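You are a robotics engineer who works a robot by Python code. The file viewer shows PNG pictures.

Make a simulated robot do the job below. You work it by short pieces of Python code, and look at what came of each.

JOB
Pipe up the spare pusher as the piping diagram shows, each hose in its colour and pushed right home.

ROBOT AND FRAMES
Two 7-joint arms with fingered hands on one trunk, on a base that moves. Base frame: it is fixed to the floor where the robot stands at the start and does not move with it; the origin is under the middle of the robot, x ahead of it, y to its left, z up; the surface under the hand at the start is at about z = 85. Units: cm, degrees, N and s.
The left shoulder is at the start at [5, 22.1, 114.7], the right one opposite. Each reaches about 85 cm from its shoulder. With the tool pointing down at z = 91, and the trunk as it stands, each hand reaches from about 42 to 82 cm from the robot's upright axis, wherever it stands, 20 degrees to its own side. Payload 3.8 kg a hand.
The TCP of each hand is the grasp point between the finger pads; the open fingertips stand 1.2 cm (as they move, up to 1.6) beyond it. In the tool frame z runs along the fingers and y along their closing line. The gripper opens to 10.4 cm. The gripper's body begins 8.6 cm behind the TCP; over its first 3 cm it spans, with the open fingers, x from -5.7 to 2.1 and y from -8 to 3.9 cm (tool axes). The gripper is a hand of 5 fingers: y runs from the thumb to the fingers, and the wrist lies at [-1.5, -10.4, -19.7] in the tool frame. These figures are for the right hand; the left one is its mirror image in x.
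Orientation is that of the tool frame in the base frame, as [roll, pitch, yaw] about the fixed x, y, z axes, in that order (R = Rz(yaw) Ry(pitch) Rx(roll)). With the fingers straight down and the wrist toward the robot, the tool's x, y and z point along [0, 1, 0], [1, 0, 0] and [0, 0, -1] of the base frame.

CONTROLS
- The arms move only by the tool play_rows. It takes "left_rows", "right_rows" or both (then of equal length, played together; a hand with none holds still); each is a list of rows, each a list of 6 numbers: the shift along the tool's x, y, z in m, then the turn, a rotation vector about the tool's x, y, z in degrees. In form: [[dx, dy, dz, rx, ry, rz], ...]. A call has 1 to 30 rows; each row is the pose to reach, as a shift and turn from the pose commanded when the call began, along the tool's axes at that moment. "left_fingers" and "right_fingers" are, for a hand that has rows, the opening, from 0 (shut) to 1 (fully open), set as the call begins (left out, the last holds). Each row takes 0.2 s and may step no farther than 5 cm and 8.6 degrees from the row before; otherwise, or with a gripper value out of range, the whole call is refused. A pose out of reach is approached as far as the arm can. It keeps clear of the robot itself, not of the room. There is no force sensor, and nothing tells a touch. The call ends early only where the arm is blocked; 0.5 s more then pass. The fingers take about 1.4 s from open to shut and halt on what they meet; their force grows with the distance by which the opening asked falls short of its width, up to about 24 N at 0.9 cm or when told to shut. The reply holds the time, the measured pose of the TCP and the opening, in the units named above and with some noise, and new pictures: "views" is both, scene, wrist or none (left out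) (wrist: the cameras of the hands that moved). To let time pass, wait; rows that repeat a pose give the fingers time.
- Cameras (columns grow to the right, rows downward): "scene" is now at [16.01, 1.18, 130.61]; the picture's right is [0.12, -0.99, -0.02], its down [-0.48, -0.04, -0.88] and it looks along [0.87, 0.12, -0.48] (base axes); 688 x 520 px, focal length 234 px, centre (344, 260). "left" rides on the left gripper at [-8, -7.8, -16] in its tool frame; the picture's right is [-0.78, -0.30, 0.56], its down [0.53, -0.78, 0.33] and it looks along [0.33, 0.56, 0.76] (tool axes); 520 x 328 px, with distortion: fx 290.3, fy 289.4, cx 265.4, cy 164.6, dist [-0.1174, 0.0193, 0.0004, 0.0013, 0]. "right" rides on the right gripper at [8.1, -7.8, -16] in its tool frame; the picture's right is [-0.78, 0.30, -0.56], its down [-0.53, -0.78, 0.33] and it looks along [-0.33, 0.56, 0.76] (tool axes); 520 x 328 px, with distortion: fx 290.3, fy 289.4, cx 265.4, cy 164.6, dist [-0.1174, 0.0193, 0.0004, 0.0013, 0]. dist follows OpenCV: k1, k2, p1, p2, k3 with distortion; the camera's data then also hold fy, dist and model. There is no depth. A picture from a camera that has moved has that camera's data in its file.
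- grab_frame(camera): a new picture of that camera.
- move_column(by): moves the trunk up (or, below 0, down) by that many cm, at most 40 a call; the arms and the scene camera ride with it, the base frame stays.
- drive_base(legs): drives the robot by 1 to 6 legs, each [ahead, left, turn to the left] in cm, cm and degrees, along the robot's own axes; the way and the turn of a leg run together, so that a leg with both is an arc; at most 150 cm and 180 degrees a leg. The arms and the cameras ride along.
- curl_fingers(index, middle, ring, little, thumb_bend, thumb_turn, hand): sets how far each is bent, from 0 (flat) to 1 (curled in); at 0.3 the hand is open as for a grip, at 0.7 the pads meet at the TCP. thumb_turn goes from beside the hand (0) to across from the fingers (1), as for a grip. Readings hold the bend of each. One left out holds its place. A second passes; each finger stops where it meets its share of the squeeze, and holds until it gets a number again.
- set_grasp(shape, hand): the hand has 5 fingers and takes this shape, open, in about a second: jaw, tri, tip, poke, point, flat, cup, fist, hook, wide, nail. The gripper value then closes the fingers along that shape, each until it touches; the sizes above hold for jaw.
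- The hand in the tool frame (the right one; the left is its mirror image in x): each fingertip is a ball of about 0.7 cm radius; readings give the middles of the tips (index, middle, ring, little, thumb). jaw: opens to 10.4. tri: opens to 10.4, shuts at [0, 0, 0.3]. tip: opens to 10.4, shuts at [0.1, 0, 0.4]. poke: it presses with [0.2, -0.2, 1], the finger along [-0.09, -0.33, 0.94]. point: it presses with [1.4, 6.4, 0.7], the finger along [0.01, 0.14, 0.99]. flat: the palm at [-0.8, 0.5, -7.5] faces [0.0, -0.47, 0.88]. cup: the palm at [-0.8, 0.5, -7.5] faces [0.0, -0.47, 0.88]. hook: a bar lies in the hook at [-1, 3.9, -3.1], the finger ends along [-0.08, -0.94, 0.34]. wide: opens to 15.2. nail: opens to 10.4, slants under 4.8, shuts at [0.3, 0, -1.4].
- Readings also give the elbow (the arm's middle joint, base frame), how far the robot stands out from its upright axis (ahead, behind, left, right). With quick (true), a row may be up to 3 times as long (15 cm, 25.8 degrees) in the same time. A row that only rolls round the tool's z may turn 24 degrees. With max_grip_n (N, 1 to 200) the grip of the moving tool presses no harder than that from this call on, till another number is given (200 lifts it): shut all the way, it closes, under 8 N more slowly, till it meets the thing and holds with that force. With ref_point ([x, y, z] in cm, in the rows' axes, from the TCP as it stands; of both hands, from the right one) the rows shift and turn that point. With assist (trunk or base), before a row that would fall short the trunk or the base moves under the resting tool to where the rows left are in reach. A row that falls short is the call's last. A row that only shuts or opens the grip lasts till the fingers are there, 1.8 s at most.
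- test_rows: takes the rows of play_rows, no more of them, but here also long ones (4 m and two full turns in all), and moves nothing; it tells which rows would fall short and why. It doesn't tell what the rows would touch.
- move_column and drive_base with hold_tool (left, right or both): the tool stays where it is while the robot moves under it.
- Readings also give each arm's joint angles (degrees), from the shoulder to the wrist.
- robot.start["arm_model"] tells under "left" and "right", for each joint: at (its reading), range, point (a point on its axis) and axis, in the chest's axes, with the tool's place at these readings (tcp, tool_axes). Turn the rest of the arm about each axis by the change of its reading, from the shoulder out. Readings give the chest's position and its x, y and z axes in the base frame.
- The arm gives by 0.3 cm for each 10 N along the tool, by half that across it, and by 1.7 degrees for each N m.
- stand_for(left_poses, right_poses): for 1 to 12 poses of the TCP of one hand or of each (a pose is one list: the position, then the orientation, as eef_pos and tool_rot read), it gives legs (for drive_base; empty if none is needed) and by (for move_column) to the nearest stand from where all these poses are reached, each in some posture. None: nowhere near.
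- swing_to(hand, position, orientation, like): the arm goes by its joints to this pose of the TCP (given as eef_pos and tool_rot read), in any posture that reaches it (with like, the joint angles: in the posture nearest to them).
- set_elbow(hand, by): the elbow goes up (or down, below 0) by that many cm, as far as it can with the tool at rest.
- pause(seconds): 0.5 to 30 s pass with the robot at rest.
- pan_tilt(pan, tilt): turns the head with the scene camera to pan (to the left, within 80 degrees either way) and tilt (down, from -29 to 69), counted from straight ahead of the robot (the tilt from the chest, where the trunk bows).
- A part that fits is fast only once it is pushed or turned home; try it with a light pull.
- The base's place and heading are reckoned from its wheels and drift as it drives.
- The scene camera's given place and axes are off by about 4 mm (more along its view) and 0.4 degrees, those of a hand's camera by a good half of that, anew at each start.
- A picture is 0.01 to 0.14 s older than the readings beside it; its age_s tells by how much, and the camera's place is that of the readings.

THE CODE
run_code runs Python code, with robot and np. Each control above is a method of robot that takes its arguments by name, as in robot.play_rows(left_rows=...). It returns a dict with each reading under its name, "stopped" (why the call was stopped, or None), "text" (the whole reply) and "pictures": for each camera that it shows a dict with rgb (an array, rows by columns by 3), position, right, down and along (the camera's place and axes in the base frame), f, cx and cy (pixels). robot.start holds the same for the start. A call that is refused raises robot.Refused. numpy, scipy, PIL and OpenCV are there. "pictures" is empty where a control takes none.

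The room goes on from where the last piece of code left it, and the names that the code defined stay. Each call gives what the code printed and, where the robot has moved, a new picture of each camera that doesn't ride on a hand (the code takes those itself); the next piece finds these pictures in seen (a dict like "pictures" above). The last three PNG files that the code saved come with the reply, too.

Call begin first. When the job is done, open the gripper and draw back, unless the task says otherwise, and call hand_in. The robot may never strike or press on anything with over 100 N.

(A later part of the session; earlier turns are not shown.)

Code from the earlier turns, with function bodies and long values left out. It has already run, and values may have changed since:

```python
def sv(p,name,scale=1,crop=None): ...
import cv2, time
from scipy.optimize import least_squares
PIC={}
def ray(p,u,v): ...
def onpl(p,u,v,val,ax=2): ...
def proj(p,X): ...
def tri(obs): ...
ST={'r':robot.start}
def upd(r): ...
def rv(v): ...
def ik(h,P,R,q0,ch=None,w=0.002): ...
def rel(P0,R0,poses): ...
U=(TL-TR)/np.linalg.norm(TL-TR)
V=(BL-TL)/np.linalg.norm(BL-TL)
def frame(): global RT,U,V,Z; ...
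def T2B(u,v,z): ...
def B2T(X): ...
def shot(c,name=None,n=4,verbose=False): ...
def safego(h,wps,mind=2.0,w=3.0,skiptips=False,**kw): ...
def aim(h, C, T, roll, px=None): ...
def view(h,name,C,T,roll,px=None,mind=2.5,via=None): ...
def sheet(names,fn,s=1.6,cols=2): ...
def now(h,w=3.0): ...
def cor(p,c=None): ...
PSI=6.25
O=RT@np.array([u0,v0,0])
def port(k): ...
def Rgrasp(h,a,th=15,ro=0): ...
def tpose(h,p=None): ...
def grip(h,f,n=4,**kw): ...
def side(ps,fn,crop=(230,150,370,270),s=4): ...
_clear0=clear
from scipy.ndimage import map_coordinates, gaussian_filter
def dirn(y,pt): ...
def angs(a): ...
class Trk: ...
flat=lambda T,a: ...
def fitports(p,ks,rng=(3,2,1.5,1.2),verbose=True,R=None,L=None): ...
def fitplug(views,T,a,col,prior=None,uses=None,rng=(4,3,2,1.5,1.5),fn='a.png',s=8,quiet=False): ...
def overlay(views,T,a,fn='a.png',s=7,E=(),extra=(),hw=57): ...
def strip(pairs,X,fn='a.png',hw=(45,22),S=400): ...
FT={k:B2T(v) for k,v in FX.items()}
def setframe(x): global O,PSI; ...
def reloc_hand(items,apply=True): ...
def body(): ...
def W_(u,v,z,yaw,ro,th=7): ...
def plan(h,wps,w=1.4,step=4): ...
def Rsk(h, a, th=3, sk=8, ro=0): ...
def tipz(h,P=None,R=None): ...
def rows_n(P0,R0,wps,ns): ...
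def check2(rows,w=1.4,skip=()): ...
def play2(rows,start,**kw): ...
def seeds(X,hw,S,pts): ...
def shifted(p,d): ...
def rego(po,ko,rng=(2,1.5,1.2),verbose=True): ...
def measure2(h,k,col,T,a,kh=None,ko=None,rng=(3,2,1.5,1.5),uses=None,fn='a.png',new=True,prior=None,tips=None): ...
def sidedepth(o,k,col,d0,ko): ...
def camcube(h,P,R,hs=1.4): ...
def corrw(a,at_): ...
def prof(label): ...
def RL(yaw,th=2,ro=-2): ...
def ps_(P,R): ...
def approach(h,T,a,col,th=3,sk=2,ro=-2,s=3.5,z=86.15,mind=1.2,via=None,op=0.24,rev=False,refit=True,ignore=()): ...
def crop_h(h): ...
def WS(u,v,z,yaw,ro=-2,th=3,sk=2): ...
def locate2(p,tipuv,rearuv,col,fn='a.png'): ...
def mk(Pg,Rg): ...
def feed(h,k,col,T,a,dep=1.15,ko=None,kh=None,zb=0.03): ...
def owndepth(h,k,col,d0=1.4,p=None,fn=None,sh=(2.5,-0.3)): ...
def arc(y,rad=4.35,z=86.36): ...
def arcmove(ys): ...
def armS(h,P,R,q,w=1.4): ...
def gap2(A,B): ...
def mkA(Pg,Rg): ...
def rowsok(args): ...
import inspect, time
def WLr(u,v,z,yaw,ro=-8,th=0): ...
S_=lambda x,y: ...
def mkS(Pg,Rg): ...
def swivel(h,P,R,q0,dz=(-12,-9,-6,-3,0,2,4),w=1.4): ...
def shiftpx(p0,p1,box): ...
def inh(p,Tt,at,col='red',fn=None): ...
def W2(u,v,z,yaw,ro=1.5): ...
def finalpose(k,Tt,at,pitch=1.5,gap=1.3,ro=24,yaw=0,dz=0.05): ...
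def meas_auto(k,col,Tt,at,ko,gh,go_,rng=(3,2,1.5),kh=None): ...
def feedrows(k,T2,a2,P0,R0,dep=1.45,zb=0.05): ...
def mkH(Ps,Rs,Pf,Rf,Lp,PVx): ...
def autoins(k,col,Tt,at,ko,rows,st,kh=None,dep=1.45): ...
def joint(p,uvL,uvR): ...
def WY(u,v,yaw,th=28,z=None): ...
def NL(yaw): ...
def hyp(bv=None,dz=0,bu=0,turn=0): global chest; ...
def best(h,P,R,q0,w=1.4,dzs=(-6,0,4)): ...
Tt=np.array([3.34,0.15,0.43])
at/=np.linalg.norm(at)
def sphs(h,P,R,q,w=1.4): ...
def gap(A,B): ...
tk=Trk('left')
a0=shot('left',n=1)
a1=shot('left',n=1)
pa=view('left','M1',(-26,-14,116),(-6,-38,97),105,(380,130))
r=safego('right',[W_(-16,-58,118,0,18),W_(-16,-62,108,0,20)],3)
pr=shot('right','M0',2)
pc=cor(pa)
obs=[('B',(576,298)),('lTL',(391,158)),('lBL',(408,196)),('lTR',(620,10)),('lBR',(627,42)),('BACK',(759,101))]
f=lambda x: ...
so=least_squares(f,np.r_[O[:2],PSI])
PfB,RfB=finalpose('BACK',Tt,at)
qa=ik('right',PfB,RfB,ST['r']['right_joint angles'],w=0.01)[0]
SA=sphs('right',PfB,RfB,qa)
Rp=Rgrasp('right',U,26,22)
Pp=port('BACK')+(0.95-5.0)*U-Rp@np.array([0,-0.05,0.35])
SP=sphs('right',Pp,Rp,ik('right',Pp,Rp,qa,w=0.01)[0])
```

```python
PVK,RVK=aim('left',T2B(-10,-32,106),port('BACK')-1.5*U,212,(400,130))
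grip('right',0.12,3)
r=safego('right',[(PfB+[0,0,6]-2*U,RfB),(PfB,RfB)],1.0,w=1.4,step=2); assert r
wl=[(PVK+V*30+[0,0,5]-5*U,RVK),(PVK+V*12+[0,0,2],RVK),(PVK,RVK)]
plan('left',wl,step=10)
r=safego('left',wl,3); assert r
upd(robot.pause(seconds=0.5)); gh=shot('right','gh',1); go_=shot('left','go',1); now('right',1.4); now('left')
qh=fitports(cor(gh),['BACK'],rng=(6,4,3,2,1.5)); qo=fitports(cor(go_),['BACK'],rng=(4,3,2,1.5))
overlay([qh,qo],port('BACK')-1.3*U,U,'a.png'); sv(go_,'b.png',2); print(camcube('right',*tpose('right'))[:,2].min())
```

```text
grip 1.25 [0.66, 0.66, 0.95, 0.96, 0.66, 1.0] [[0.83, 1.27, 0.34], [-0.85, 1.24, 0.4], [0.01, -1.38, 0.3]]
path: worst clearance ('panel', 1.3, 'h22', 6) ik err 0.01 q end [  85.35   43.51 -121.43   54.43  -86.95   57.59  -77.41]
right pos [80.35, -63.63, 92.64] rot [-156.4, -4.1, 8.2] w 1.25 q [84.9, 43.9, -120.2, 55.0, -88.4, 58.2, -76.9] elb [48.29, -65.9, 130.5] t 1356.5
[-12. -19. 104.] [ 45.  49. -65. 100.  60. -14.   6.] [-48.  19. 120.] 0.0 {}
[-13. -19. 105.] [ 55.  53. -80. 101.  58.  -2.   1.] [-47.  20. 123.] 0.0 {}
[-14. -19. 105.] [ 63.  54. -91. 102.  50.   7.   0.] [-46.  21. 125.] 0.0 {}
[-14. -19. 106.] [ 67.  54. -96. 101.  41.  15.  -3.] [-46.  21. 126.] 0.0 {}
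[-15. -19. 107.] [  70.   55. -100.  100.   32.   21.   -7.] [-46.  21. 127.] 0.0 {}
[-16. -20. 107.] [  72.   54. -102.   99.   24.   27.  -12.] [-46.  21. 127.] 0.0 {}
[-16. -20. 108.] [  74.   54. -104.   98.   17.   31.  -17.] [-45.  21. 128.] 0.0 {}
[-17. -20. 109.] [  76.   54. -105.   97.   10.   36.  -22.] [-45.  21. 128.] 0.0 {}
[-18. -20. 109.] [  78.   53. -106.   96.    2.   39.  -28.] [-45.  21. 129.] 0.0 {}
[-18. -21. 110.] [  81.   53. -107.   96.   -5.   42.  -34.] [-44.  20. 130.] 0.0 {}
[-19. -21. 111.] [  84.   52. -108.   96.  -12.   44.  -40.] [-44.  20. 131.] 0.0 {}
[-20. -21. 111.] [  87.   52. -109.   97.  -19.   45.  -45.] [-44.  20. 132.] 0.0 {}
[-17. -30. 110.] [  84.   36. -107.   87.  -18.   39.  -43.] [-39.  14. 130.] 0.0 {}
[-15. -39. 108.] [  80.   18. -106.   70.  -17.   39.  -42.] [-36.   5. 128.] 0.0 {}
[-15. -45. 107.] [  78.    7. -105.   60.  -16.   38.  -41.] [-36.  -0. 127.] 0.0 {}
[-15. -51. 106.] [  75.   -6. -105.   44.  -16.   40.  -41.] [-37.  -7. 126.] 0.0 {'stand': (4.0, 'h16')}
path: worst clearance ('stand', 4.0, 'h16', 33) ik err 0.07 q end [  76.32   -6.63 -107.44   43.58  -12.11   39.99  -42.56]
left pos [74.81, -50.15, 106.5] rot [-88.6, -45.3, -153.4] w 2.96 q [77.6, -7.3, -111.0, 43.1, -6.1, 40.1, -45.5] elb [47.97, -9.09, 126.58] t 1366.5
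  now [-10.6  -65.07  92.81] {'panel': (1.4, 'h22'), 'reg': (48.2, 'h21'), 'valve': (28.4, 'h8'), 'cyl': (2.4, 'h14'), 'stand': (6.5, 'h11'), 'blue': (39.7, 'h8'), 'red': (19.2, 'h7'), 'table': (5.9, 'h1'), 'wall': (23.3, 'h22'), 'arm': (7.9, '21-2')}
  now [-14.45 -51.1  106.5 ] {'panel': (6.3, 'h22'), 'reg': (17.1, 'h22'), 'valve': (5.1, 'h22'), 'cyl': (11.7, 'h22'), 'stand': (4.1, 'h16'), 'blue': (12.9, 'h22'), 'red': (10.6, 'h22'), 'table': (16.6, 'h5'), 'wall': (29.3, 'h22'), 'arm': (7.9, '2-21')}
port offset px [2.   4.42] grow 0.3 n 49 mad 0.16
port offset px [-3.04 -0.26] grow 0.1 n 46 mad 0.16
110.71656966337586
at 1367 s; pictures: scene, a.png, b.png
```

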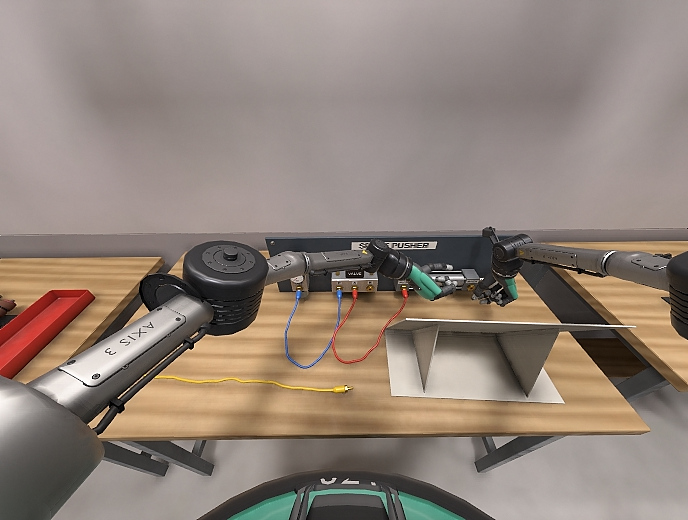

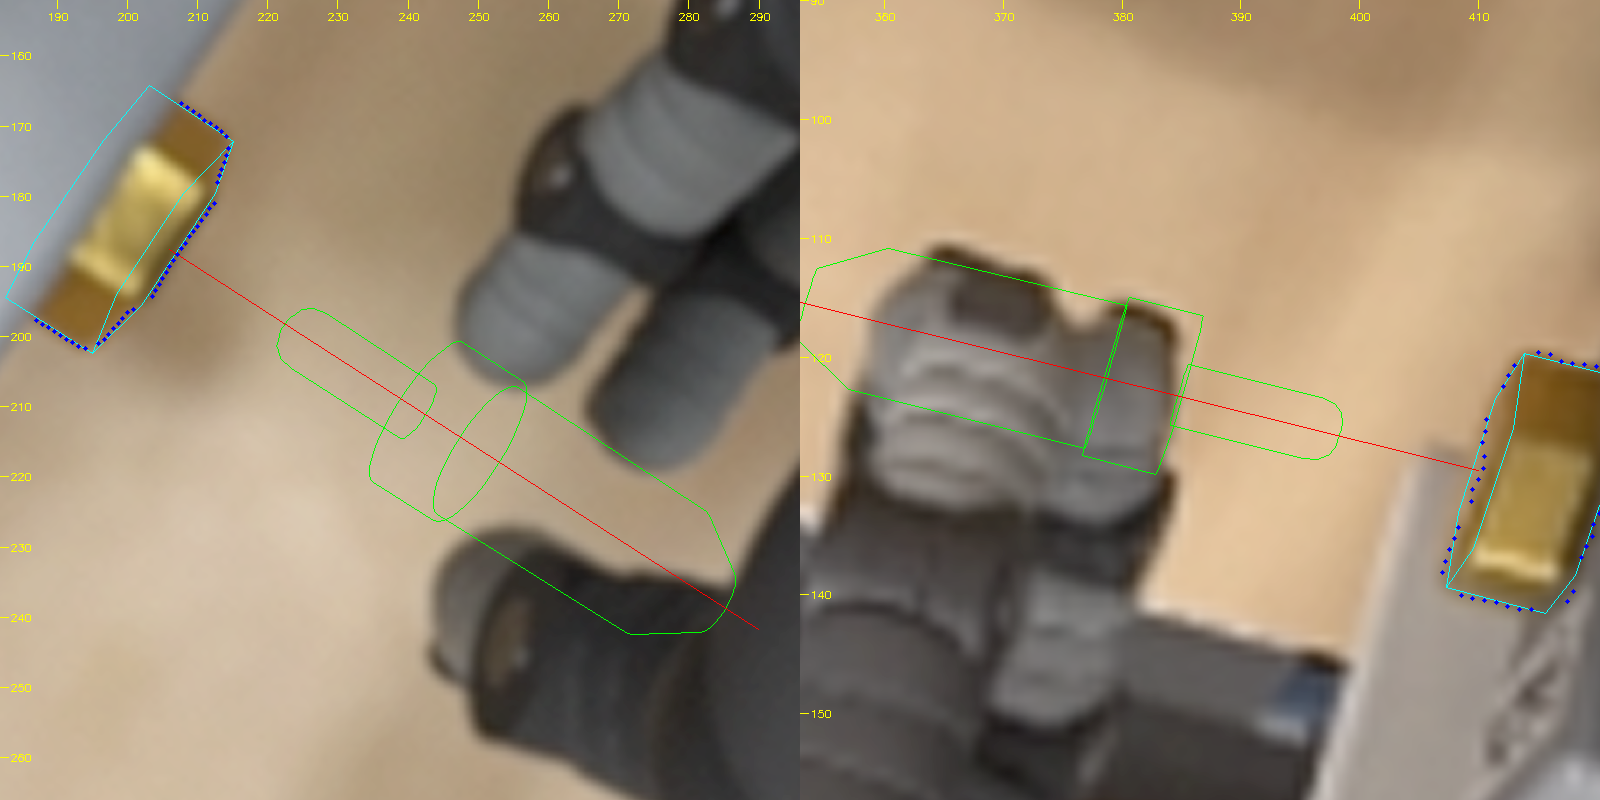

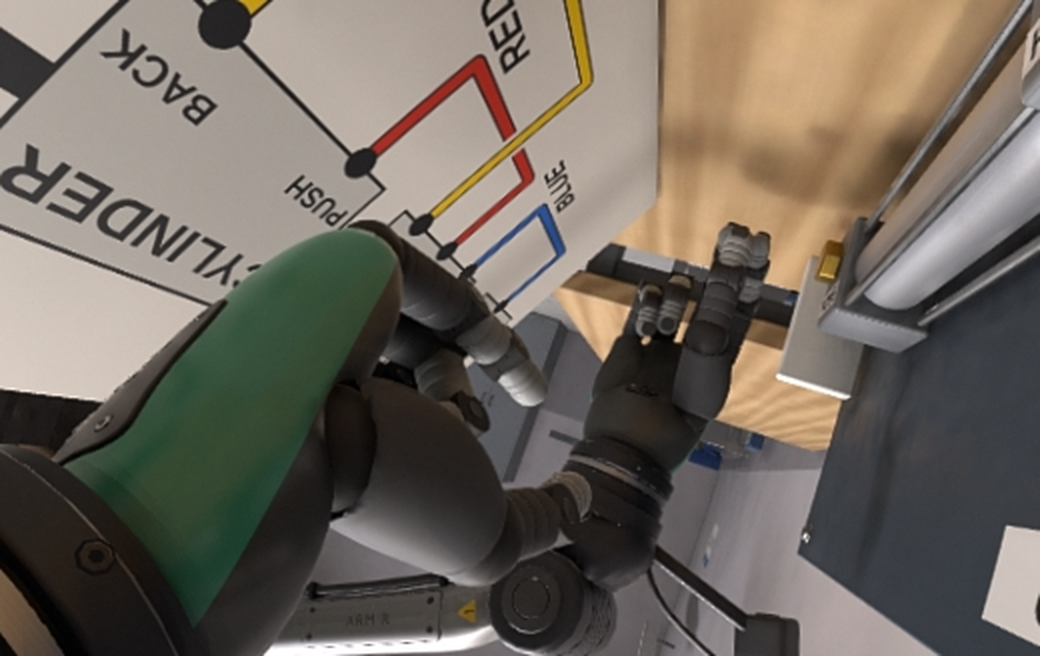

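```python
SHO=np.array([2.0,4.4]); SH=np.array([-3.0,-0.3])
sc=cor(dict(shot('scene',n=2),cam='scene')); t=onpl(sc,354,387.5,85.92); r_=onpl(sc,335,388.5,85.92); print(B2T(t),B2T(r_))
LSK=(PVK+V*48+[0,0,4]-1*U,RVK)
r=safego('left',[(PVK+V*12+[0,0,2],RVK),LSK],3); assert r
def mkK(Pg,Rg,Pf,Rf,Lp):
    wR=[(Pg+[0,0,2.0],Rg),W2(-26,-23,99,-50,8),W2(-16.5,-34,104.5,-18,18),(Pf+RT@np.array([-3,10,9.5]),Rf),(Pf+RT@np.array([-1.6,-3.0,2.0]),Rf),(Pf-0.6*U,Rf),(Pf,Rf)]
    return {'right':rows_n(Pg,Rg,wR,[1,4,4,5,4,1,1]),'left':rows_n(*Lp,[Lp,(PVK+V*12+[0,0,2],RVK),(PVK,RVK),(PVK,RVK)],[8,8,3,1])}
Pg,Rg=W2(-34.5,-22,86.2,-80)
rows=mkK(Pg,Rg,PfB+0.17*V,RfB,tpose('left'))
back=[(P,R) for P,R in rows['right'][-2:3:-1]]
r=safego('right',back+[W2(-33.5,-21,94.5,-80)],1.0,w=1.4,step=5,astep=8,fingers=0.24); assert r
upd(robot.pause(seconds=0.5)); p=shot('right','g',1); sv(p,'a.png',2.5); now('right')
check2(rows); print(rowsok({'r':rel(Pg,Rg,rows['right']),'l':rel(*tpose('left'),rows['left'])}))
```

```text
[-33.68 -25.42  85.92] [-33.82 -20.6   85.92]
path: worst clearance ('reg', 3.3, 'h22', 7) ik err 0.01 q end [  89.83   58.59 -116.88   73.84  -11.42   72.69  -60.27]
left pos [68.26, -2.42, 110.56] rot [-89.5, -45.1, -152.5] w 2.96 q [83.3, 60.6, -106.6, 74.8, -17.6, 73.0, -56.6] elb [34.45, 20.17, 131.35] t 1371.5
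path: worst clearance ('panel', 1.8, 'h22', 0) ik err 0.01 q end [  80.89    2.52 -112.84   73.07  -63.37   86.82   53.31]
right pos [52.57, -22.44, 94.76] rot [-178.4, -1.9, -72.0] w 2.49 q [81.3, 3.2, -112.3, 74.3, -63.6, 86.9, 54.0] elb [52.52, -45.94, 128.18] t 1376.6
  now [-33.58 -21.1   94.73] {'panel': (19.2, 'h21'), 'reg': (17.0, 'h21'), 'valve': (19.5, 'h21'), 'cyl': (25.3, 'h22'), 'stand': (7.0, 'h22'), 'blue': (9.7, 'h2'), 'red': (8.9, 'h2'), 'table': (8.3, 'h1'), 'wall': (41.6, 'h21'), 'arm': (8.9, '21-1')}
0 ('r', [-34.5, -22.0, 88.2], np.float64(0.0), {'table': (1.8, 'h1')}) ('l', [-15.6, -2.9, 110.7], np.float64(0.0), {}) arm 9.8
1 ('r', [-32.4, -22.3, 90.9], np.float64(0.0), {}) ('l', [-15.6, -2.9, 110.7], np.float64(0.0), {}) arm 8.6
2 ('r', [-30.3, -22.5, 93.6], np.float64(0.0), {}) ('l', [-15.6, -2.9, 110.7], np.float64(0.0), {}) arm 8.2
3 ('r', [-28.1, -22.8, 96.3], np.float64(0.0), {}) ('l', [-15.6, -2.9, 110.7], np.float64(0.0), {}) arm 8.6
4 ('r', [-26.0, -23.0, 99.0], np.float64(0.0), {}) ('l', [-15.6, -2.9, 110.7], np.float64(0.0), {}) arm 9.8
5 ('r', [-23.6, -25.8, 100.4], np.float64(0.0), {}) ('l', [-15.6, -2.9, 110.7], np.float64(0.0), {}) arm 12.9
6 ('r', [-21.3, -28.5, 101.8], np.float64(0.0), {}) ('l', [-15.6, -2.9, 110.7], np.float64(0.0), {}) arm 16.3
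7 ('r', [-18.9, -31.3, 103.1], np.float64(0.0), {}) ('l', [-15.6, -2.9, 110.7], np.float64(0.0), {}) arm 19.9
8 ('r', [-16.5, -34.0, 104.5], np.float64(0.0), {}) ('l', [-15.5, -7.4, 110.4], np.float64(0.0), {}) arm 20.2
9 ('r', [-15.9, -38.2, 104.1], np.float64(0.0), {}) ('l', [-15.4, -11.9, 110.1], np.float64(0.0), {}) arm 20.3
10 ('r', [-15.3, -42.4, 103.6], np.float64(0.0), {}) ('l', [-15.2, -16.4, 109.8], np.float64(0.0), {}) arm 20.5
11 ('r', [-14.7, -46.6, 103.2], np.float64(0.0), {}) ('l', [-15.1, -20.9, 109.5], np.float64(0.0), {}) arm 20.6
12 ('r', [-14.1, -50.8, 102.7], np.float64(0.0), {}) ('l', [-14.9, -25.5, 109.2], np.float64(0.0), {}) arm 20.4
13 ('r', [-13.5, -54.9, 102.3], np.float64(0.0), {}) ('l', [-14.8, -30.0, 109.0], np.float64(0.0), {}) arm 20.2
14 ('r', [-13.2, -58.2, 100.4], np.float64(0.0), {}) ('l', [-14.7, -34.5, 108.7], np.float64(0.0), {}) arm 19.0
15 ('r', [-12.8, -61.4, 98.5], np.float64(0.0), {}) ('l', [-14.5, -39.0, 108.4], np.float64(0.0), {}) arm 17.1
16 ('r', [-12.5, -64.7, 96.6], np.float64(0.0), {}) ('l', [-14.5, -43.0, 107.7], np.float64(0.0), {}) arm 15.9
17 ('r', [-12.1, -67.9, 94.8], np.float64(0.0), {}) ('l', [-14.5, -47.0, 107.0], np.float64(0.0), {}) arm 14.6
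18 ('r', [-11.1, -64.9, 92.8], np.float64(0.0), {'panel': (1.8, 'h22'), 'cyl': (2.9, 'h14')}) ('l', [-14.5, -51.0, 106.4], np.float64(0.0), {}) arm 8.1
19 ('r', [-10.5, -64.9, 92.8], np.float64(0.0), {'panel': (1.3, 'h22'), 'cyl': (2.4, 'h14')}) ('l', [-14.5, -51.0, 106.4], np.float64(0.0), {}) arm 8.1
{'right': array([  84.88,   43.96, -120.24,   55.14,  -88.19,   57.98,  -76.8 ]), 'left': array([  75.51,   -6.1 , -105.6 ,   43.9 ,  -14.92,   40.13,  -41.52])}
r 20 4.26 8.37
l 20 4.52 0.03
True
at 1377 s; pictures: scene, a.png
```

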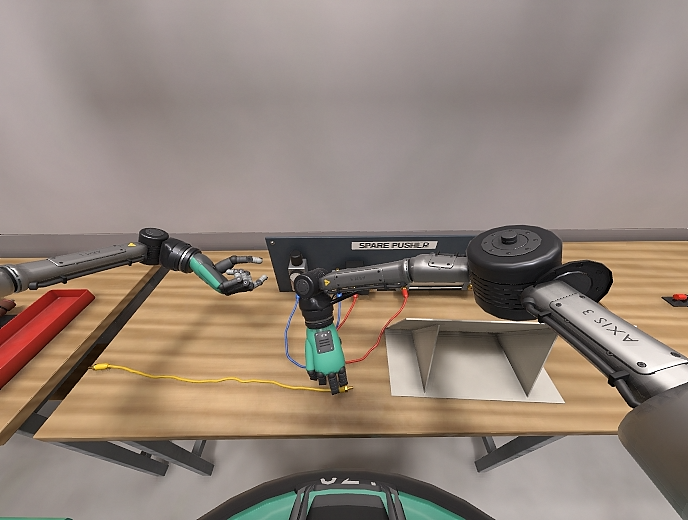

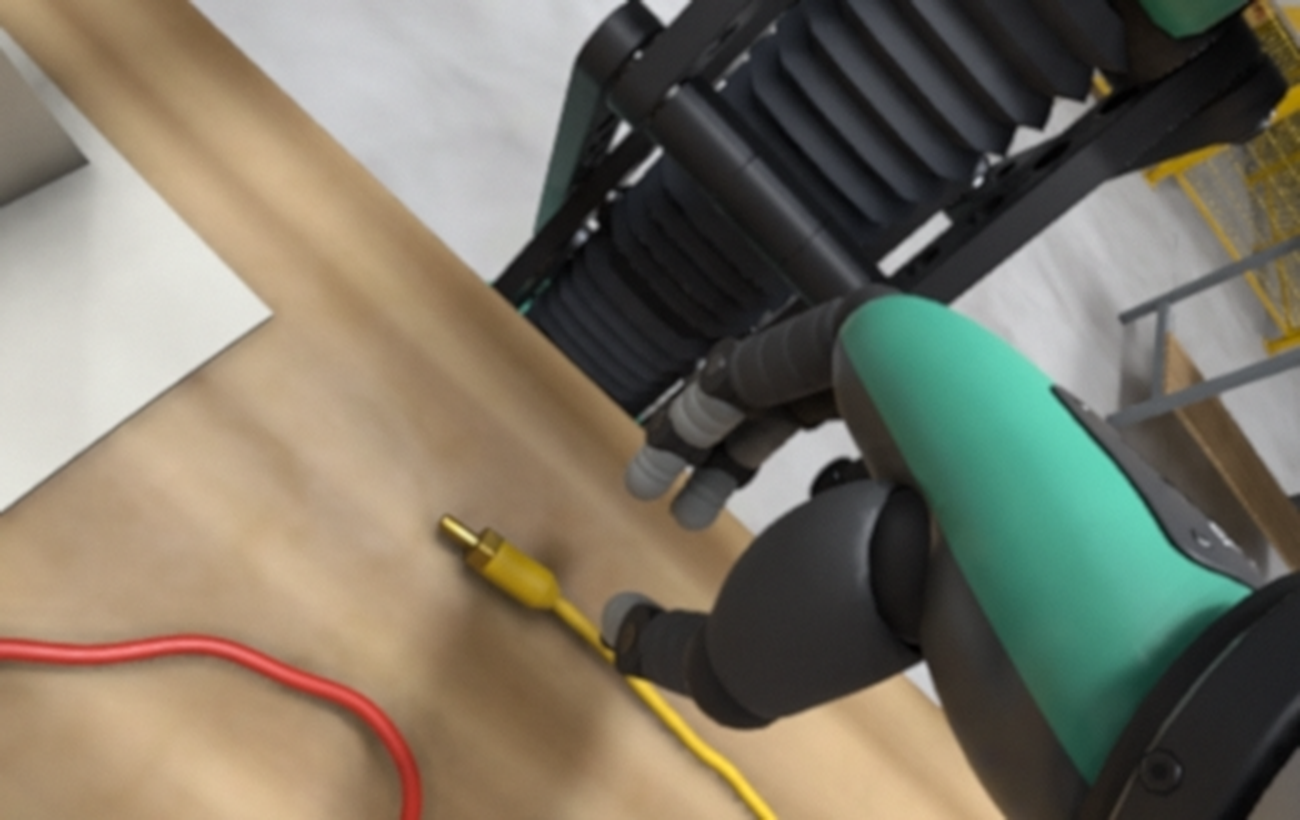

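```python
T,a=locate2(PIC['g'],(442/2.5,518/2.5),(556/2.5,601/2.5),'yellow')
Rg=Rsk('right',a,2,2,1.5); Pg=T-3.35*a; Pg[2]=86.2; print(best('right',Pg,Rg,ST['r']['right_joint angles']))
Pg,Rg,tk=approach('right',T,a,'yellow',th=2,sk=2,ro=1.5,s=3.35,z=86.2); now('right',2.4)
a0=shot('right',n=1)
grip('right',0,7,max_grip_n=6); print(tipz('right'))
tk.to(Pg-[0,0,0.15],Rg,meas=False,hold=3)
grip('right',0,5,max_grip_n=13); print(tipz('right')); a1=shot('right',n=1)
side([a0,a1],'c.png',(200,160,300,270),7)
```

```text
seed [-33.5  -25.32  85.92] (np.float64(-85.80394212968415), np.float64(0.0)) 5.192587785516042
plug tip [-33.45 -25.4   85.92] yaw,pitch [-84.86   0.05] n [53] sd [0.04 0.02 0.06 0.63 0.57]
([72.0, 0.0, -116.0, 63.0, -66.0, 81.0, 50.0], [(117, (0.1, 'fa4')), (123, (1.7, 'fa4')), (127, (3.6, 'h22'))])
path: worst clearance ('stand', 2.8, 'fa4', 2) ik err 0.0 q end [  74.75    2.3  -115.17   67.41  -65.47   82.09   52.58]
right pos [52.42, -23.26, 88.46] rot [-178.7, -1.9, -76.4] w 2.49 q [74.4, 2.1, -115.1, 67.3, -65.7, 82.1, 52.2] elb [51.38, -45.56, 125.15] t 1378.0
to [-33.75 -22.06  87.8 ] meas-target [ 0.07 -0.    0.12] [ 0.03 -0.07  0.1 ] [-0.23  0.15 -0.16] w 2.49
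plug tip [-33.12 -25.25  85.92] yaw,pitch [-77.64  -0.01] n [48] sd [0.04 0.03 0.06 0.56 0.57]
Traceback (most recent call last):
  File "code254", line 3, in <module>
    Pg,Rg,tk=approach('right',T,a,'yellow',th=2,sk=2,ro=1.5,s=3.35,z=86.2); now('right',2.4)
             ~~~~~~~~^^^^^^^^^^^^^^^^^^^^^^^^^^^^^^^^^^^^^^^^^^^^^^^^^^^^^
  File "code148", line 12, in approach
    assert np.linalg.norm(T2-T)<0.5 and a2@a>np.cos(np.radians(5))
           ^^^^^^^^^^^^^^^^^^^^^^^^^^^^^^^^^^^^^^^^^^^^^^^^^^^^^^^
AssertionError
at 1379 s; pictures: scene, a.png, b.png
```

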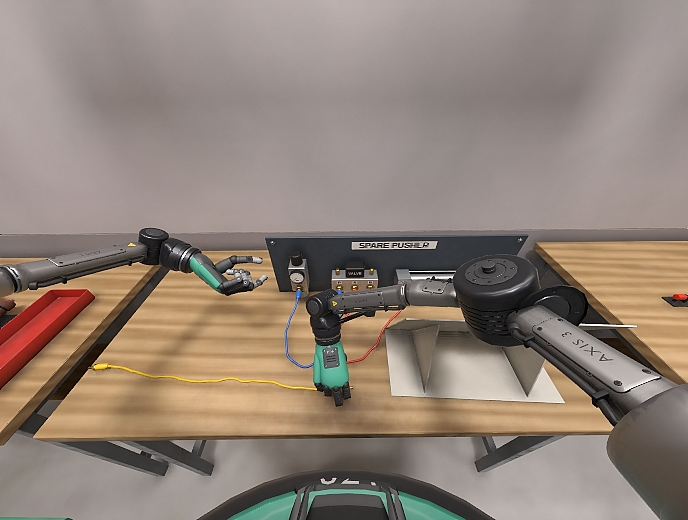

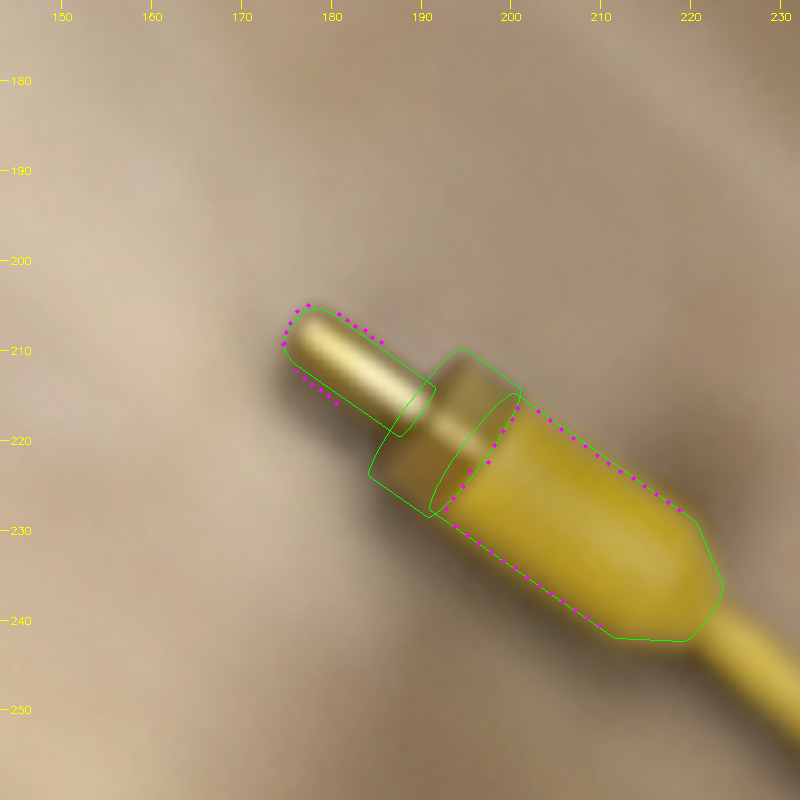

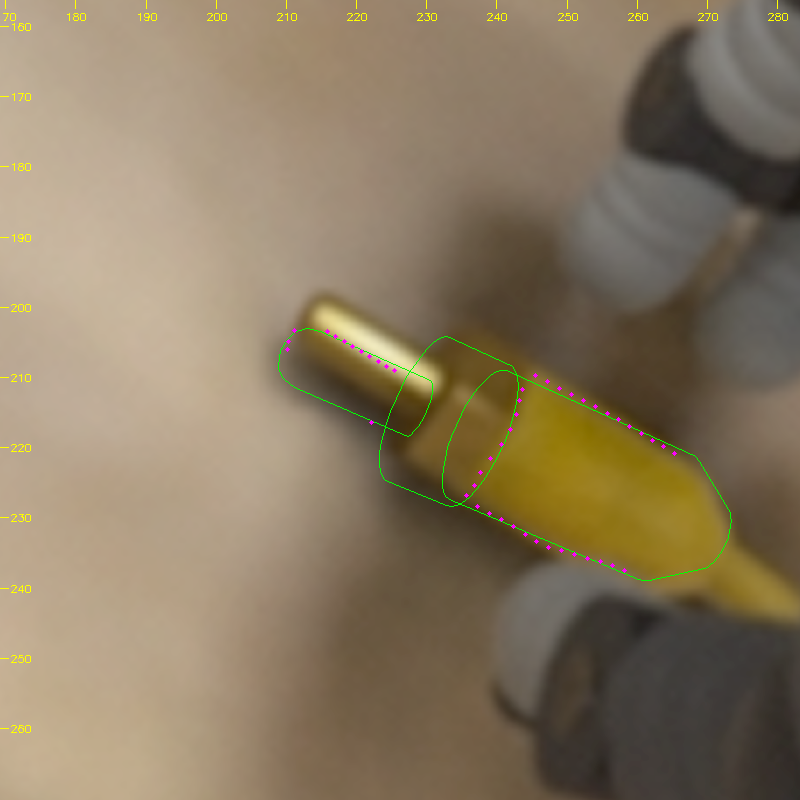

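```python
def coarse(p,T,a,R_=5.0):
    im=cv2.GaussianBlur(np.asarray(p['rgb']).astype(np.float32),(0,0),0.6); S=np.minimum((im[...,1]-im[...,2])/(im.sum(2)+30),0.24)
    d=T-a-p['position']; d/=np.linalg.norm(d); e=np.cross(d,a); e/=np.linalg.norm(e)
    ss=np.arange(0.25,1.15,0.12)
    I=[T-a*s+r*e for s in ss for r in(-0.2,0.2)]+[T-a*0.1]*3+[T-a*s+r*e for s in(1.7,1.9) for r in(-0.55,0.55)]
    O_=[T-a*s+r*e for s in ss for r in(-0.5,0.5)]+[T+a*0.22+r*e for r in(-0.15,0,0.15)]+[T-a*1.2+r*e for r in(-0.6,0.6)]
    ui,uo=proj(p,np.array(I)),proj(p,np.array(O_)); g=np.arange(-R_,R_+.01,0.5); D=np.array([(x,y) for x in g for y in g])
    f=lambda u:map_coordinates(S,[(u[None,:,1]+D[:,None,1]).ravel(),(u[None,:,0]+D[:,None,0]).ravel()],order=1).reshape(len(D),-1).mean(1)
    sc_=f(ui)-f(uo); i=sc_.argmax(); return D[i],float(sc_[i])
def reseed(p,T,a,R_=5.0):
    d,s_=coarse(p,T,a,R_); o,r=ray(p,*(proj(p,T)+d)); print('  coarse',d,round(s_,3)); return o+r*((T-o)@r)/(r@r)
upd(robot.set_elbow(hand='right',by=4)); now('right',2.4)
p=shot('right','g',1); pc=cor(p); T0=T2B(-33.45,-25.4,85.92); a0=dirn(-84.9,0)
t0=time.time(); d,s_=coarse(pc,T0,a0); print(d,s_,time.time()-t0)
T1=onpl(pc,*(proj(pc,T0)+d),85.92); T,a=fitplug([pc],T1,a0,'yellow',flat,fn='a.png',rng=(2,1.5,1.5))
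```

```text
now [-33.75 -22.09  87.94] {'panel': (18.4, 'h21'), 'reg': (14.9, 'h21'), 'valve': (15.7, 'h21'), 'cyl': (21.8, 'h22'), 'stand': (3.9, 'h22'), 'blue': (6.6, 'h7'), 'red': (4.5, 'h7'), 'table': (1.5, 'h1'), 'wall': (41.4, 'h21'), 'arm': (9.7, '21-1')}
[ 2.  -0.5] 0.09664345532655716 0.015607595443725586
plug tip [-33.61 -25.32  85.94] yaw,pitch [-85.36  -0.04] n [48] sd [0.04 0.02 0.06 0.57 0.57]
at 1380 s; pictures: scene, a.png
```

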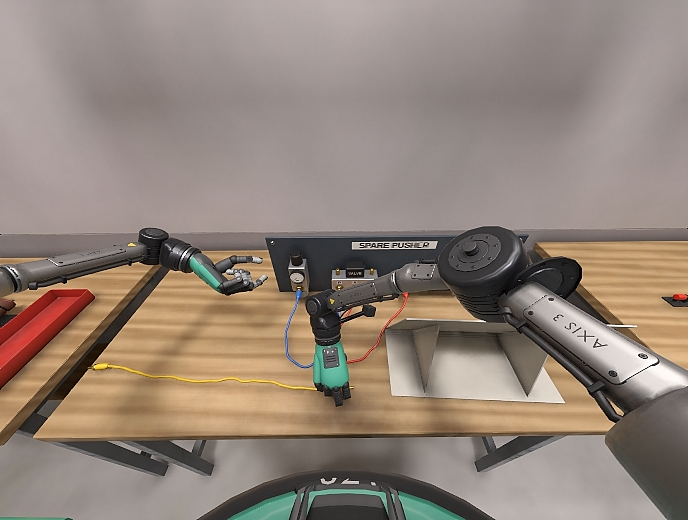

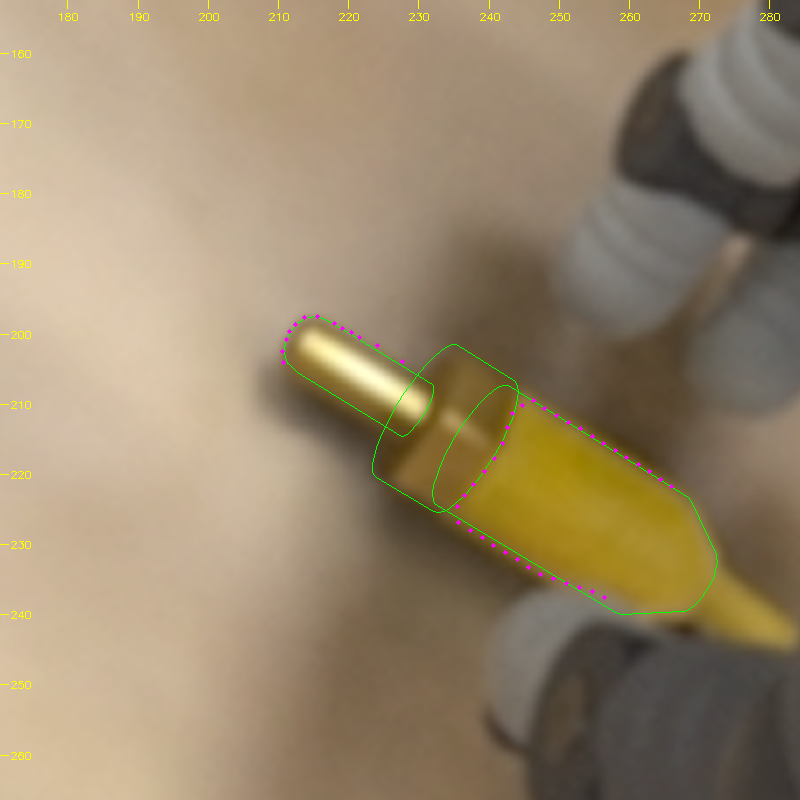

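```python
Rg=Rsk('right',a,2,2,1.5); Pg=T-3.35*a; Pg[2]=86.2
tk=Trk('right')
for dz in(0.8,0.3,0): tk.to(Pg+[0,0,dz],Rg)
now('right',2.4); a0=shot('right',n=1)
grip('right',0,7,max_grip_n=6); print(tipz('right'))
tk.to(Pg-[0,0,0.15],Rg,meas=False,hold=3)
grip('right',0,5,max_grip_n=13); print(tipz('right')); a1=shot('right',n=1)
side([a0,a1],'c.png',(200,160,300,270),7)
P,R=tpose('right',a1); pc=cor(a1); T0=reseed(pc,P+R@Tt,R@at)
T,a=fitplug([pc],T0,R@at,'yellow',lambda T,a:np.r_[((R.T@(T-P))[2]-0.46)/0.03,a[2]/0.01],fn='b.png',rng=(2,1.5,1.2))
Tt,at=R.T@(T-P),R.T@a; print(Tt,at,B2T(T))
```

```text
to [-33.88 -21.98  87.  ] meas-target [ 0.05 -0.04 -0.11] [ 0.1  -0.15 -0.1 ] [ 0.14  0.09 -0.08] w 2.49
to [-33.88 -21.98  86.5 ] meas-target [-0.05  0.09  0.1 ] [ 0.11 -0.01 -0.04] [ 0.07  0.08 -0.11] w 2.49
to [-33.88 -21.98  86.2 ] meas-target [-0.11  0.02 -0.04] [ 0.01 -0.05  0.01] [0.16 0.1  0.  ] w 2.51
  now [-33.87 -22.03  86.21] {'panel': (18.4, 'h21'), 'reg': (14.8, 'h21'), 'valve': (15.1, 'h21'), 'cyl': (21.2, 'h22'), 'stand': (3.0, 'fa4'), 'blue': (6.0, 'h7'), 'red': (3.8, 'h7'), 'table': (-0.2, 'h1'), 'wall': (41.4, 'h21'), 'arm': (10.2, '21-1')}
grip 1.26 [0.65, 0.66, 1.0, 1.0, 0.65, 1.0] [[0.82, 1.37, 0.39], [-0.77, 1.32, 0.34], [-0.01, -1.3, 0.32]]
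[85.78 85.78 85.88]
to [-33.88 -21.98  86.05] meas-target [0.03 0.12 0.17] [0.01 0.12 0.12] [ 0.14 -0.23  0.05] w 1.34
grip 1.35 [0.67, 0.67, 1.0, 1.0, 0.65, 1.0] [[0.76, 1.22, 0.28], [-0.8, 1.27, 0.31], [-0.01, -1.27, 0.16]]
[85.89 85.8  86.06]
  coarse [0.  0.5] 0.098
plug tip [-33.57 -25.24  85.84] yaw,pitch [-85.39   0.01] n [36] sd [0.04 0.02 0.06 0.69 1.13]
[3.35 0.16 0.45] [1.   0.04 0.03] [-33.57 -25.24  85.84]
at 1386 s; pictures: scene, c.png, b.png
```

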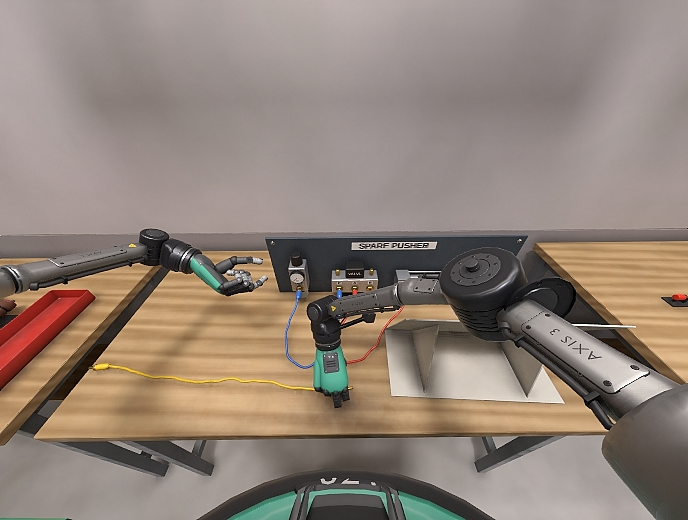

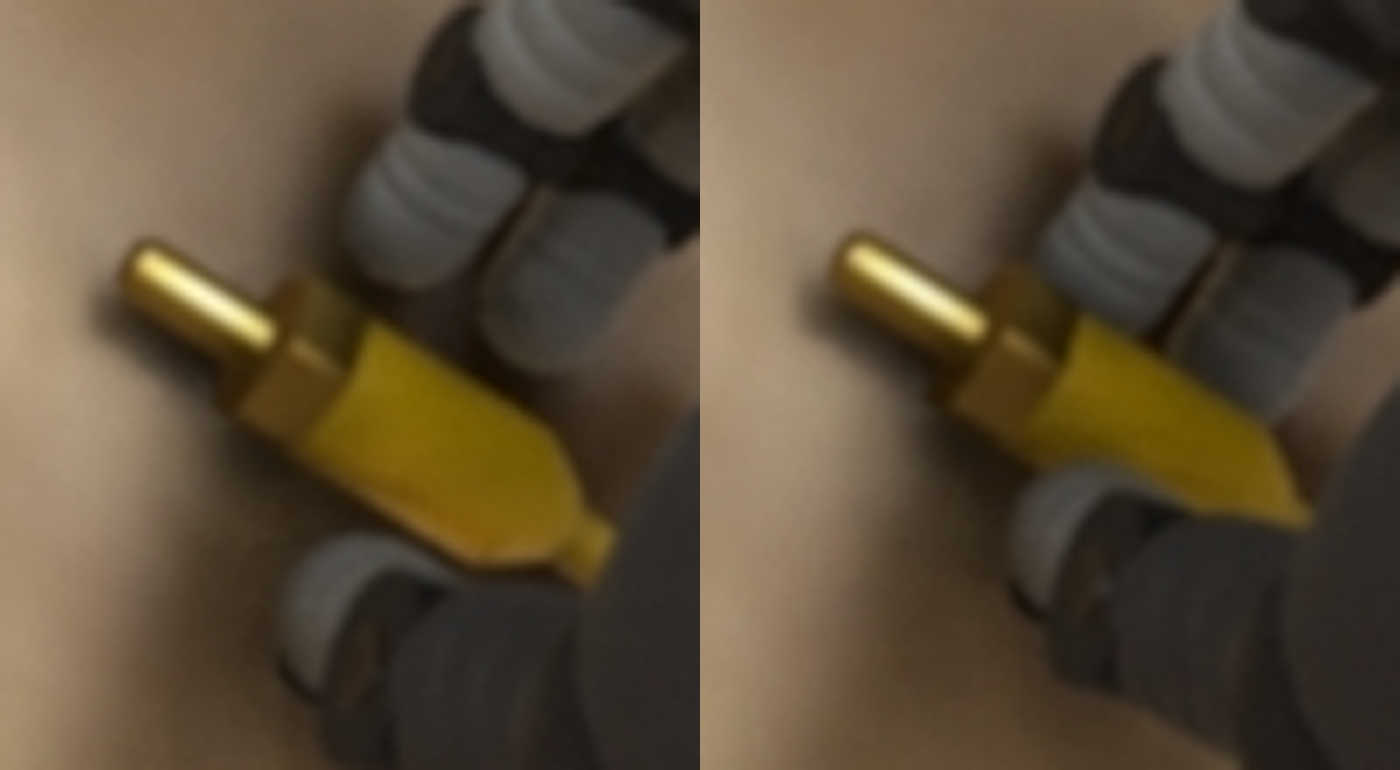

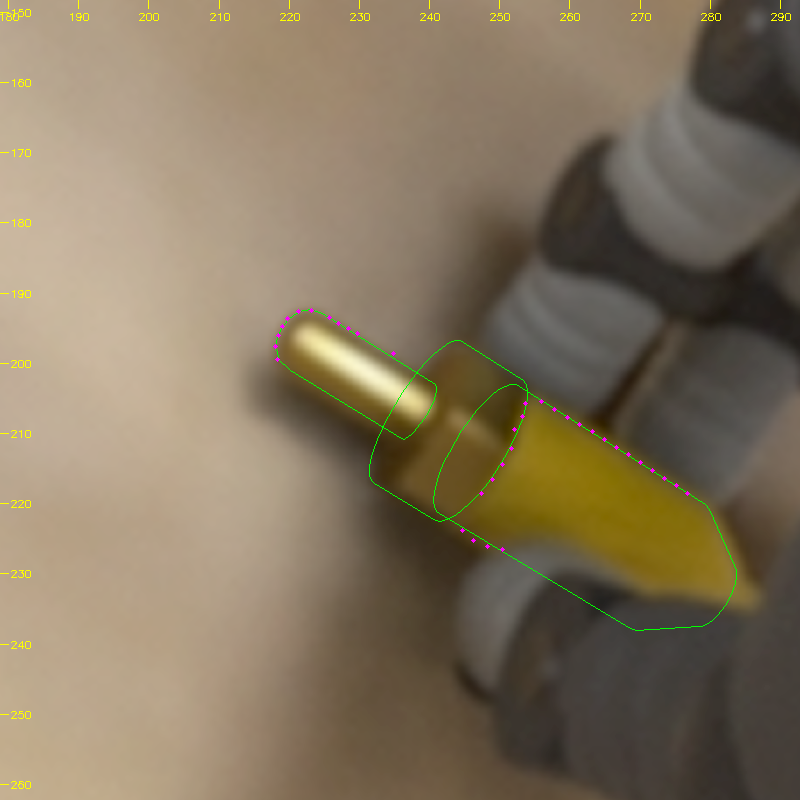

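```python
def meas_auto(k,col,Tt,at,ko,gh,go_,rng=(2,1.5,1.5),kh=None):
    P,R=tpose('right',gh); pc=cor(gh); T0=P+R@Tt; a0=R@at
    qh=fitports(shifted(pc,SHO),kh or [k],rng=(4,3,2,1.5,1.2)); qo=rego(go_,ko,rng=(3,2,1.5,1.2))
    o,d=ray(qh,*proj(pc,T0)); T0=o+d*((T0-o)@d)/(d@d)
    dh,sh_=coarse(qh,T0,a0,4.0); do,so_=coarse(qo,T0,a0,4.0)
    T1,e=tri([(qh,*(proj(qh,T0)+dh)),(qo,*(proj(qo,T0)+do))]); print('coarse',dh,round(sh_,3),do,round(so_,3),'tri',RT.T@(T1-port(k)),e)
    a1=T1-(T0-3.35*a0); a1=a1/np.linalg.norm(a1); a1=(a1+a0)/np.linalg.norm(a1+a0)
    T,a=fitplug([qh,qo],T1,a1,col,rng=rng,fn=None)
    print('seed',RT.T@(T0-port(k)),np.round(angs(a0),1),'fit',RT.T@(T-port(k)),np.round(angs(a),1))
    ok=np.linalg.norm(T-T0)<0.55 and np.linalg.norm(T-T1)<0.2 and a@a0>np.cos(np.radians(7)) and min(sh_,so_)>0.04
    return T,a,ok,qh,qo,P,R
def autoins(k,col,Tt,at,ko,rows,st,kh=None,dep=1.45):
    args={h+'_rows':rel(*st[h],rows[h]) for h in rows}; assert rowsok(args)
    r=upd(robot.play_rows(**args)); gh=shot('right','gh',1); go_=shot('left','go',1); print('t',r['time'])
    ok=False
    try: T,a,ok,qh,qo,P,R=meas_auto(k,col,Tt,at,ko,gh,go_,kh=kh)
    except Exception as e: print('measure failed',repr(e))
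    if not ok or r.get('stopped'):
        print('NOT FED',r['text'][:200]); strip([(gh,go_)],port(k)-2*U,'a.png',hw=(50,30),S=700)
        try: overlay([qh,qo],T,a,'b.png')
        except Exception as e: print(e)
        return None
    r=upd(robot.play_rows(right_rows=rel(P,R,feedrows(k,T,a,P,R,dep)))); print(r['stopped'],r['right_gripper_width'],r['time'])
    g2=shot('right','gh2',1); o2=shot('left','go2',1)
    overlay([qh,qo],T,a,'b.png'); strip([(g2,o2)],port(k)-1.5*U,'a.png',hw=(50,30),S=700)
    return T,a
# dry test of the code on the empty dry-run pictures (must come out not ok, without an exception)
try: print(meas_auto('BACK','yellow',Tt,at,['BACK'],PIC['gh'],PIC['go'])[2])
except Exception as e: print('exc',repr(e))
u0=inh(a1,Tt,at,'yellow')[0]
tk.to(Pg+[0,0,0.7],Rg,meas=False); seq=[]
for i in range(4):
    p=shot('right',n=1); seq.append(p); print(ST['r']['time'],inh(p,Tt,at,'yellow')[0]-u0,ST['r']['right_gripper_width'])
    if i<3: upd(robot.pause(seconds=2))
tk.to(Pg-[0,0,0.15],Rg,meas=False,hold=4); p=shot('right',n=1); print(ST['r']['time'],inh(p,Tt,at,'yellow')[0]-u0)
side([a1,seq[0],seq[-1],p],'a.png',(205,170,295,260),4.5)
```

```text
port offset px [-0.    0.02] grow 0.26 n 49 mad 0.17
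port offset px [-0.04  0.04] grow 0.09 n 46 mad 0.15
coarse [-4.   1.5] -0.0 [1.5 4. ] 0.008 tri [-0.74  0.17  0.58] [0.01 0.01]
exc ValueError('need at least one array to concatenate')
to [-33.88 -21.98  86.9 ] meas-target [-0.03 -0.06 -0.08] [ 0.08 -0.05 -0.01] [ 0.04 -0.27 -0.06] w 1.33
1386.8 [0.18 0.   0.16 0.04 0.15 0.09] 1.33
1388.8 [0.06 0.52 0.15 0.34 0.23 0.18] 1.11
1390.8 [0.04 0.57 0.15 0.36 0.24 0.16] 1.11
1392.8 [-0.67  2.54  0.03  1.15  0.53 -0.18] 1.07
to [-33.88 -21.98  86.05] meas-target [-0.02  0.1   0.09] [0.04 0.01 0.03] [ 0.02 -0.32 -0.03] w 1.1
1394.4 [-0.83  2.5  -0.15  1.15  0.34 -0.13]
at 1394 s; pictures: scene, a.png
```

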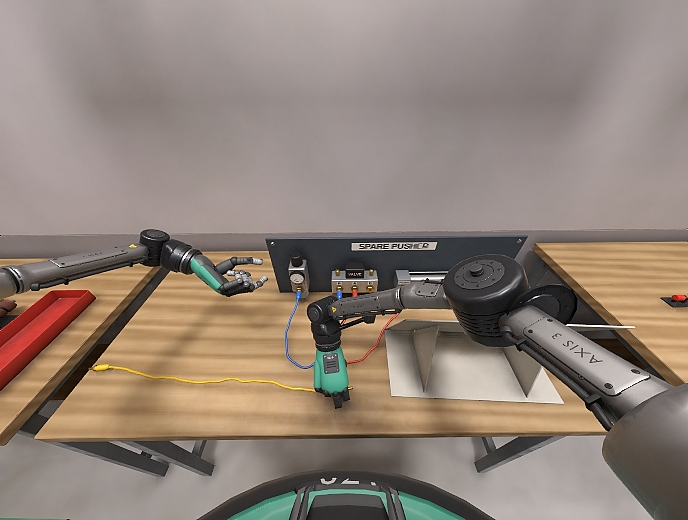

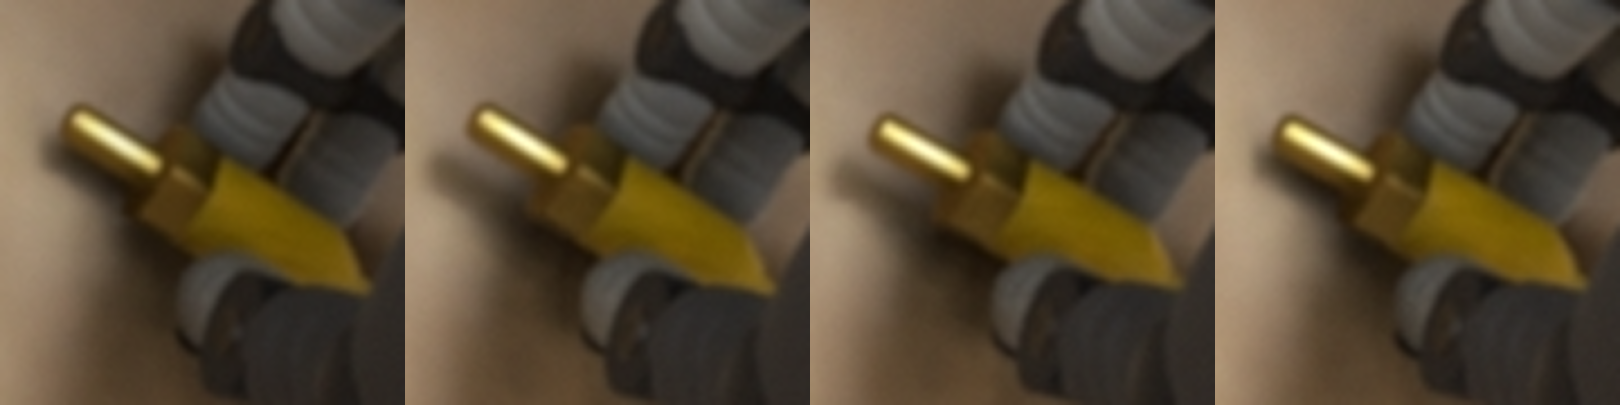

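```python
upd(robot.pause(seconds=2)); a1=shot('right',n=1); print(inh(a1,Tt,at,'yellow')[0]-u0)
P,R=tpose('right',a1); pc=cor(a1); T0=reseed(pc,P+R@Tt,R@at)
T,a=fitplug([pc],T0,R@at,'yellow',lambda T,a:np.r_[((R.T@(T-P))[2]-0.46)/0.03,a[2]/0.01],fn=None,rng=(2,1.5,1.2))
Tt,at=R.T@(T-P),R.T@a; print(Tt,at)
PfB,RfB=finalpose('BACK',Tt,at,pitch=0.5,dz=-0.03); PfB=PfB+0.17*V
print(_clear0('right',PfB+2.4*U,RfB,1.4),camcube('right',PfB+2.4*U,RfB)[:,2].min())
Ps=Pg-[0,0,0.15]; Lp=tpose('left')
wR=lambda Pg,Rg,Pf,Rf:[(Pg+[0,0,2.0],Rg),W2(-26,-23,99,-52,8),W2(-16.5,-34,104.5,-20,18),(Pf+RT@np.array([-3,10,9.5]),Rf),(Pf+RT@np.array([-1.6,-3.0,2.0]),Rf),(Pf-0.6*U,Rf),(Pf,Rf)]
rows={'right':rows_n(Ps,Rg,wR(Ps,Rg,PfB,RfB),[1,5,4,5,4,1,1]),'left':rows_n(*Lp,[Lp,(PVK+V*12+[0,0,2],RVK),(PVK,RVK),(PVK,RVK)],[9,8,3,1])}
assert camcube('right',PfB+2.4*U,RfB)[:,2].min()>109.9
res=autoins('BACK','yellow',Tt,at,['BACK'],rows,{'right':(Ps,Rg),'left':Lp})
if res: print(sidedepth('left','BACK','yellow',0.8,['BACK'])[:2])
now('right',1.4); now('left')
```

```text
[-1.07  2.05 -0.45  0.86 -0.01 -0.28]
  coarse [-1.  2.] 0.096
plug tip [-33.49 -25.22  85.81] yaw,pitch [-83.12   0.  ] n [37] sd [0.04 0.02 0.06 0.66 1.13]
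[ 3.35 -0.01  0.45] [ 1.   -0.    0.04]
{'panel': (-0.5, 'h22'), 'reg': (47.7, 'h21'), 'valve': (27.9, 'h8'), 'cyl': (1.0, 'h14'), 'stand': (8.6, 'h11'), 'blue': (39.7, 'h8'), 'red': (19.0, 'h7'), 'table': (5.8, 'h1'), 'wall': (20.2, 'h22')} 110.39950649655216
right_rows 21 4.25 8.37
left_rows 21 4.51 0.03
t 1401.1
port offset px [ 2.   -0.35] grow 0.15 n 45 mad 0.23
port offset px [-0.58 -0.02] grow 0.13 n 45 mad 0.13
coarse [ 1.  -3.5] 0.103 [-1.5  2.5] 0.097 tri [-0.81 -0.18  0.09] [0.08 0.08]
plug tip [ -6.66 -65.19  92.62] yaw,pitch [-5.36  5.76] n [49, 47] sd [0.02 0.02 0.03 0.39 0.68]
seed [-0.83  0.05 -0.13] [-0.1  0.6] fit [-0.78 -0.22  0.12] [-5.4  5.8]
NOT FED time: 1401.1
left_eef_pos: [74.47, -50.08, 106.35]
left_tool_rot: [-89.2, -45.0, -153.0]
left_gripper_width: 2.96
left_shape: tip
left_bend: [0.59, 0.93, 0.95, 0.96, 0.59, 1.0]
left_fingertips: [[-0.0
  now [-10.43 -64.86  92.69] {'panel': (0.6, 'h22'), 'reg': (47.9, 'h21'), 'valve': (28.1, 'h8'), 'cyl': (2.5, 'h14'), 'stand': (6.6, 'h11'), 'blue': (39.5, 'h8'), 'red': (18.9, 'h7'), 'table': (5.8, 'h1'), 'wall': (22.5, 'h22'), 'arm': (7.9, '21-2')}
  now [-14.79 -50.98 106.35] {'panel': (6.6, 'h22'), 'reg': (17.1, 'h22'), 'valve': (5.3, 'h22'), 'cyl': (11.9, 'h22'), 'stand': (3.8, 'h16'), 'blue': (12.9, 'h22'), 'red': (10.6, 'h22'), 'table': (16.5, 'h5'), 'wall': (29.6, 'h22'), 'arm': (7.9, '2-21')}
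at 1401 s; pictures: scene, a.png, b.png
```

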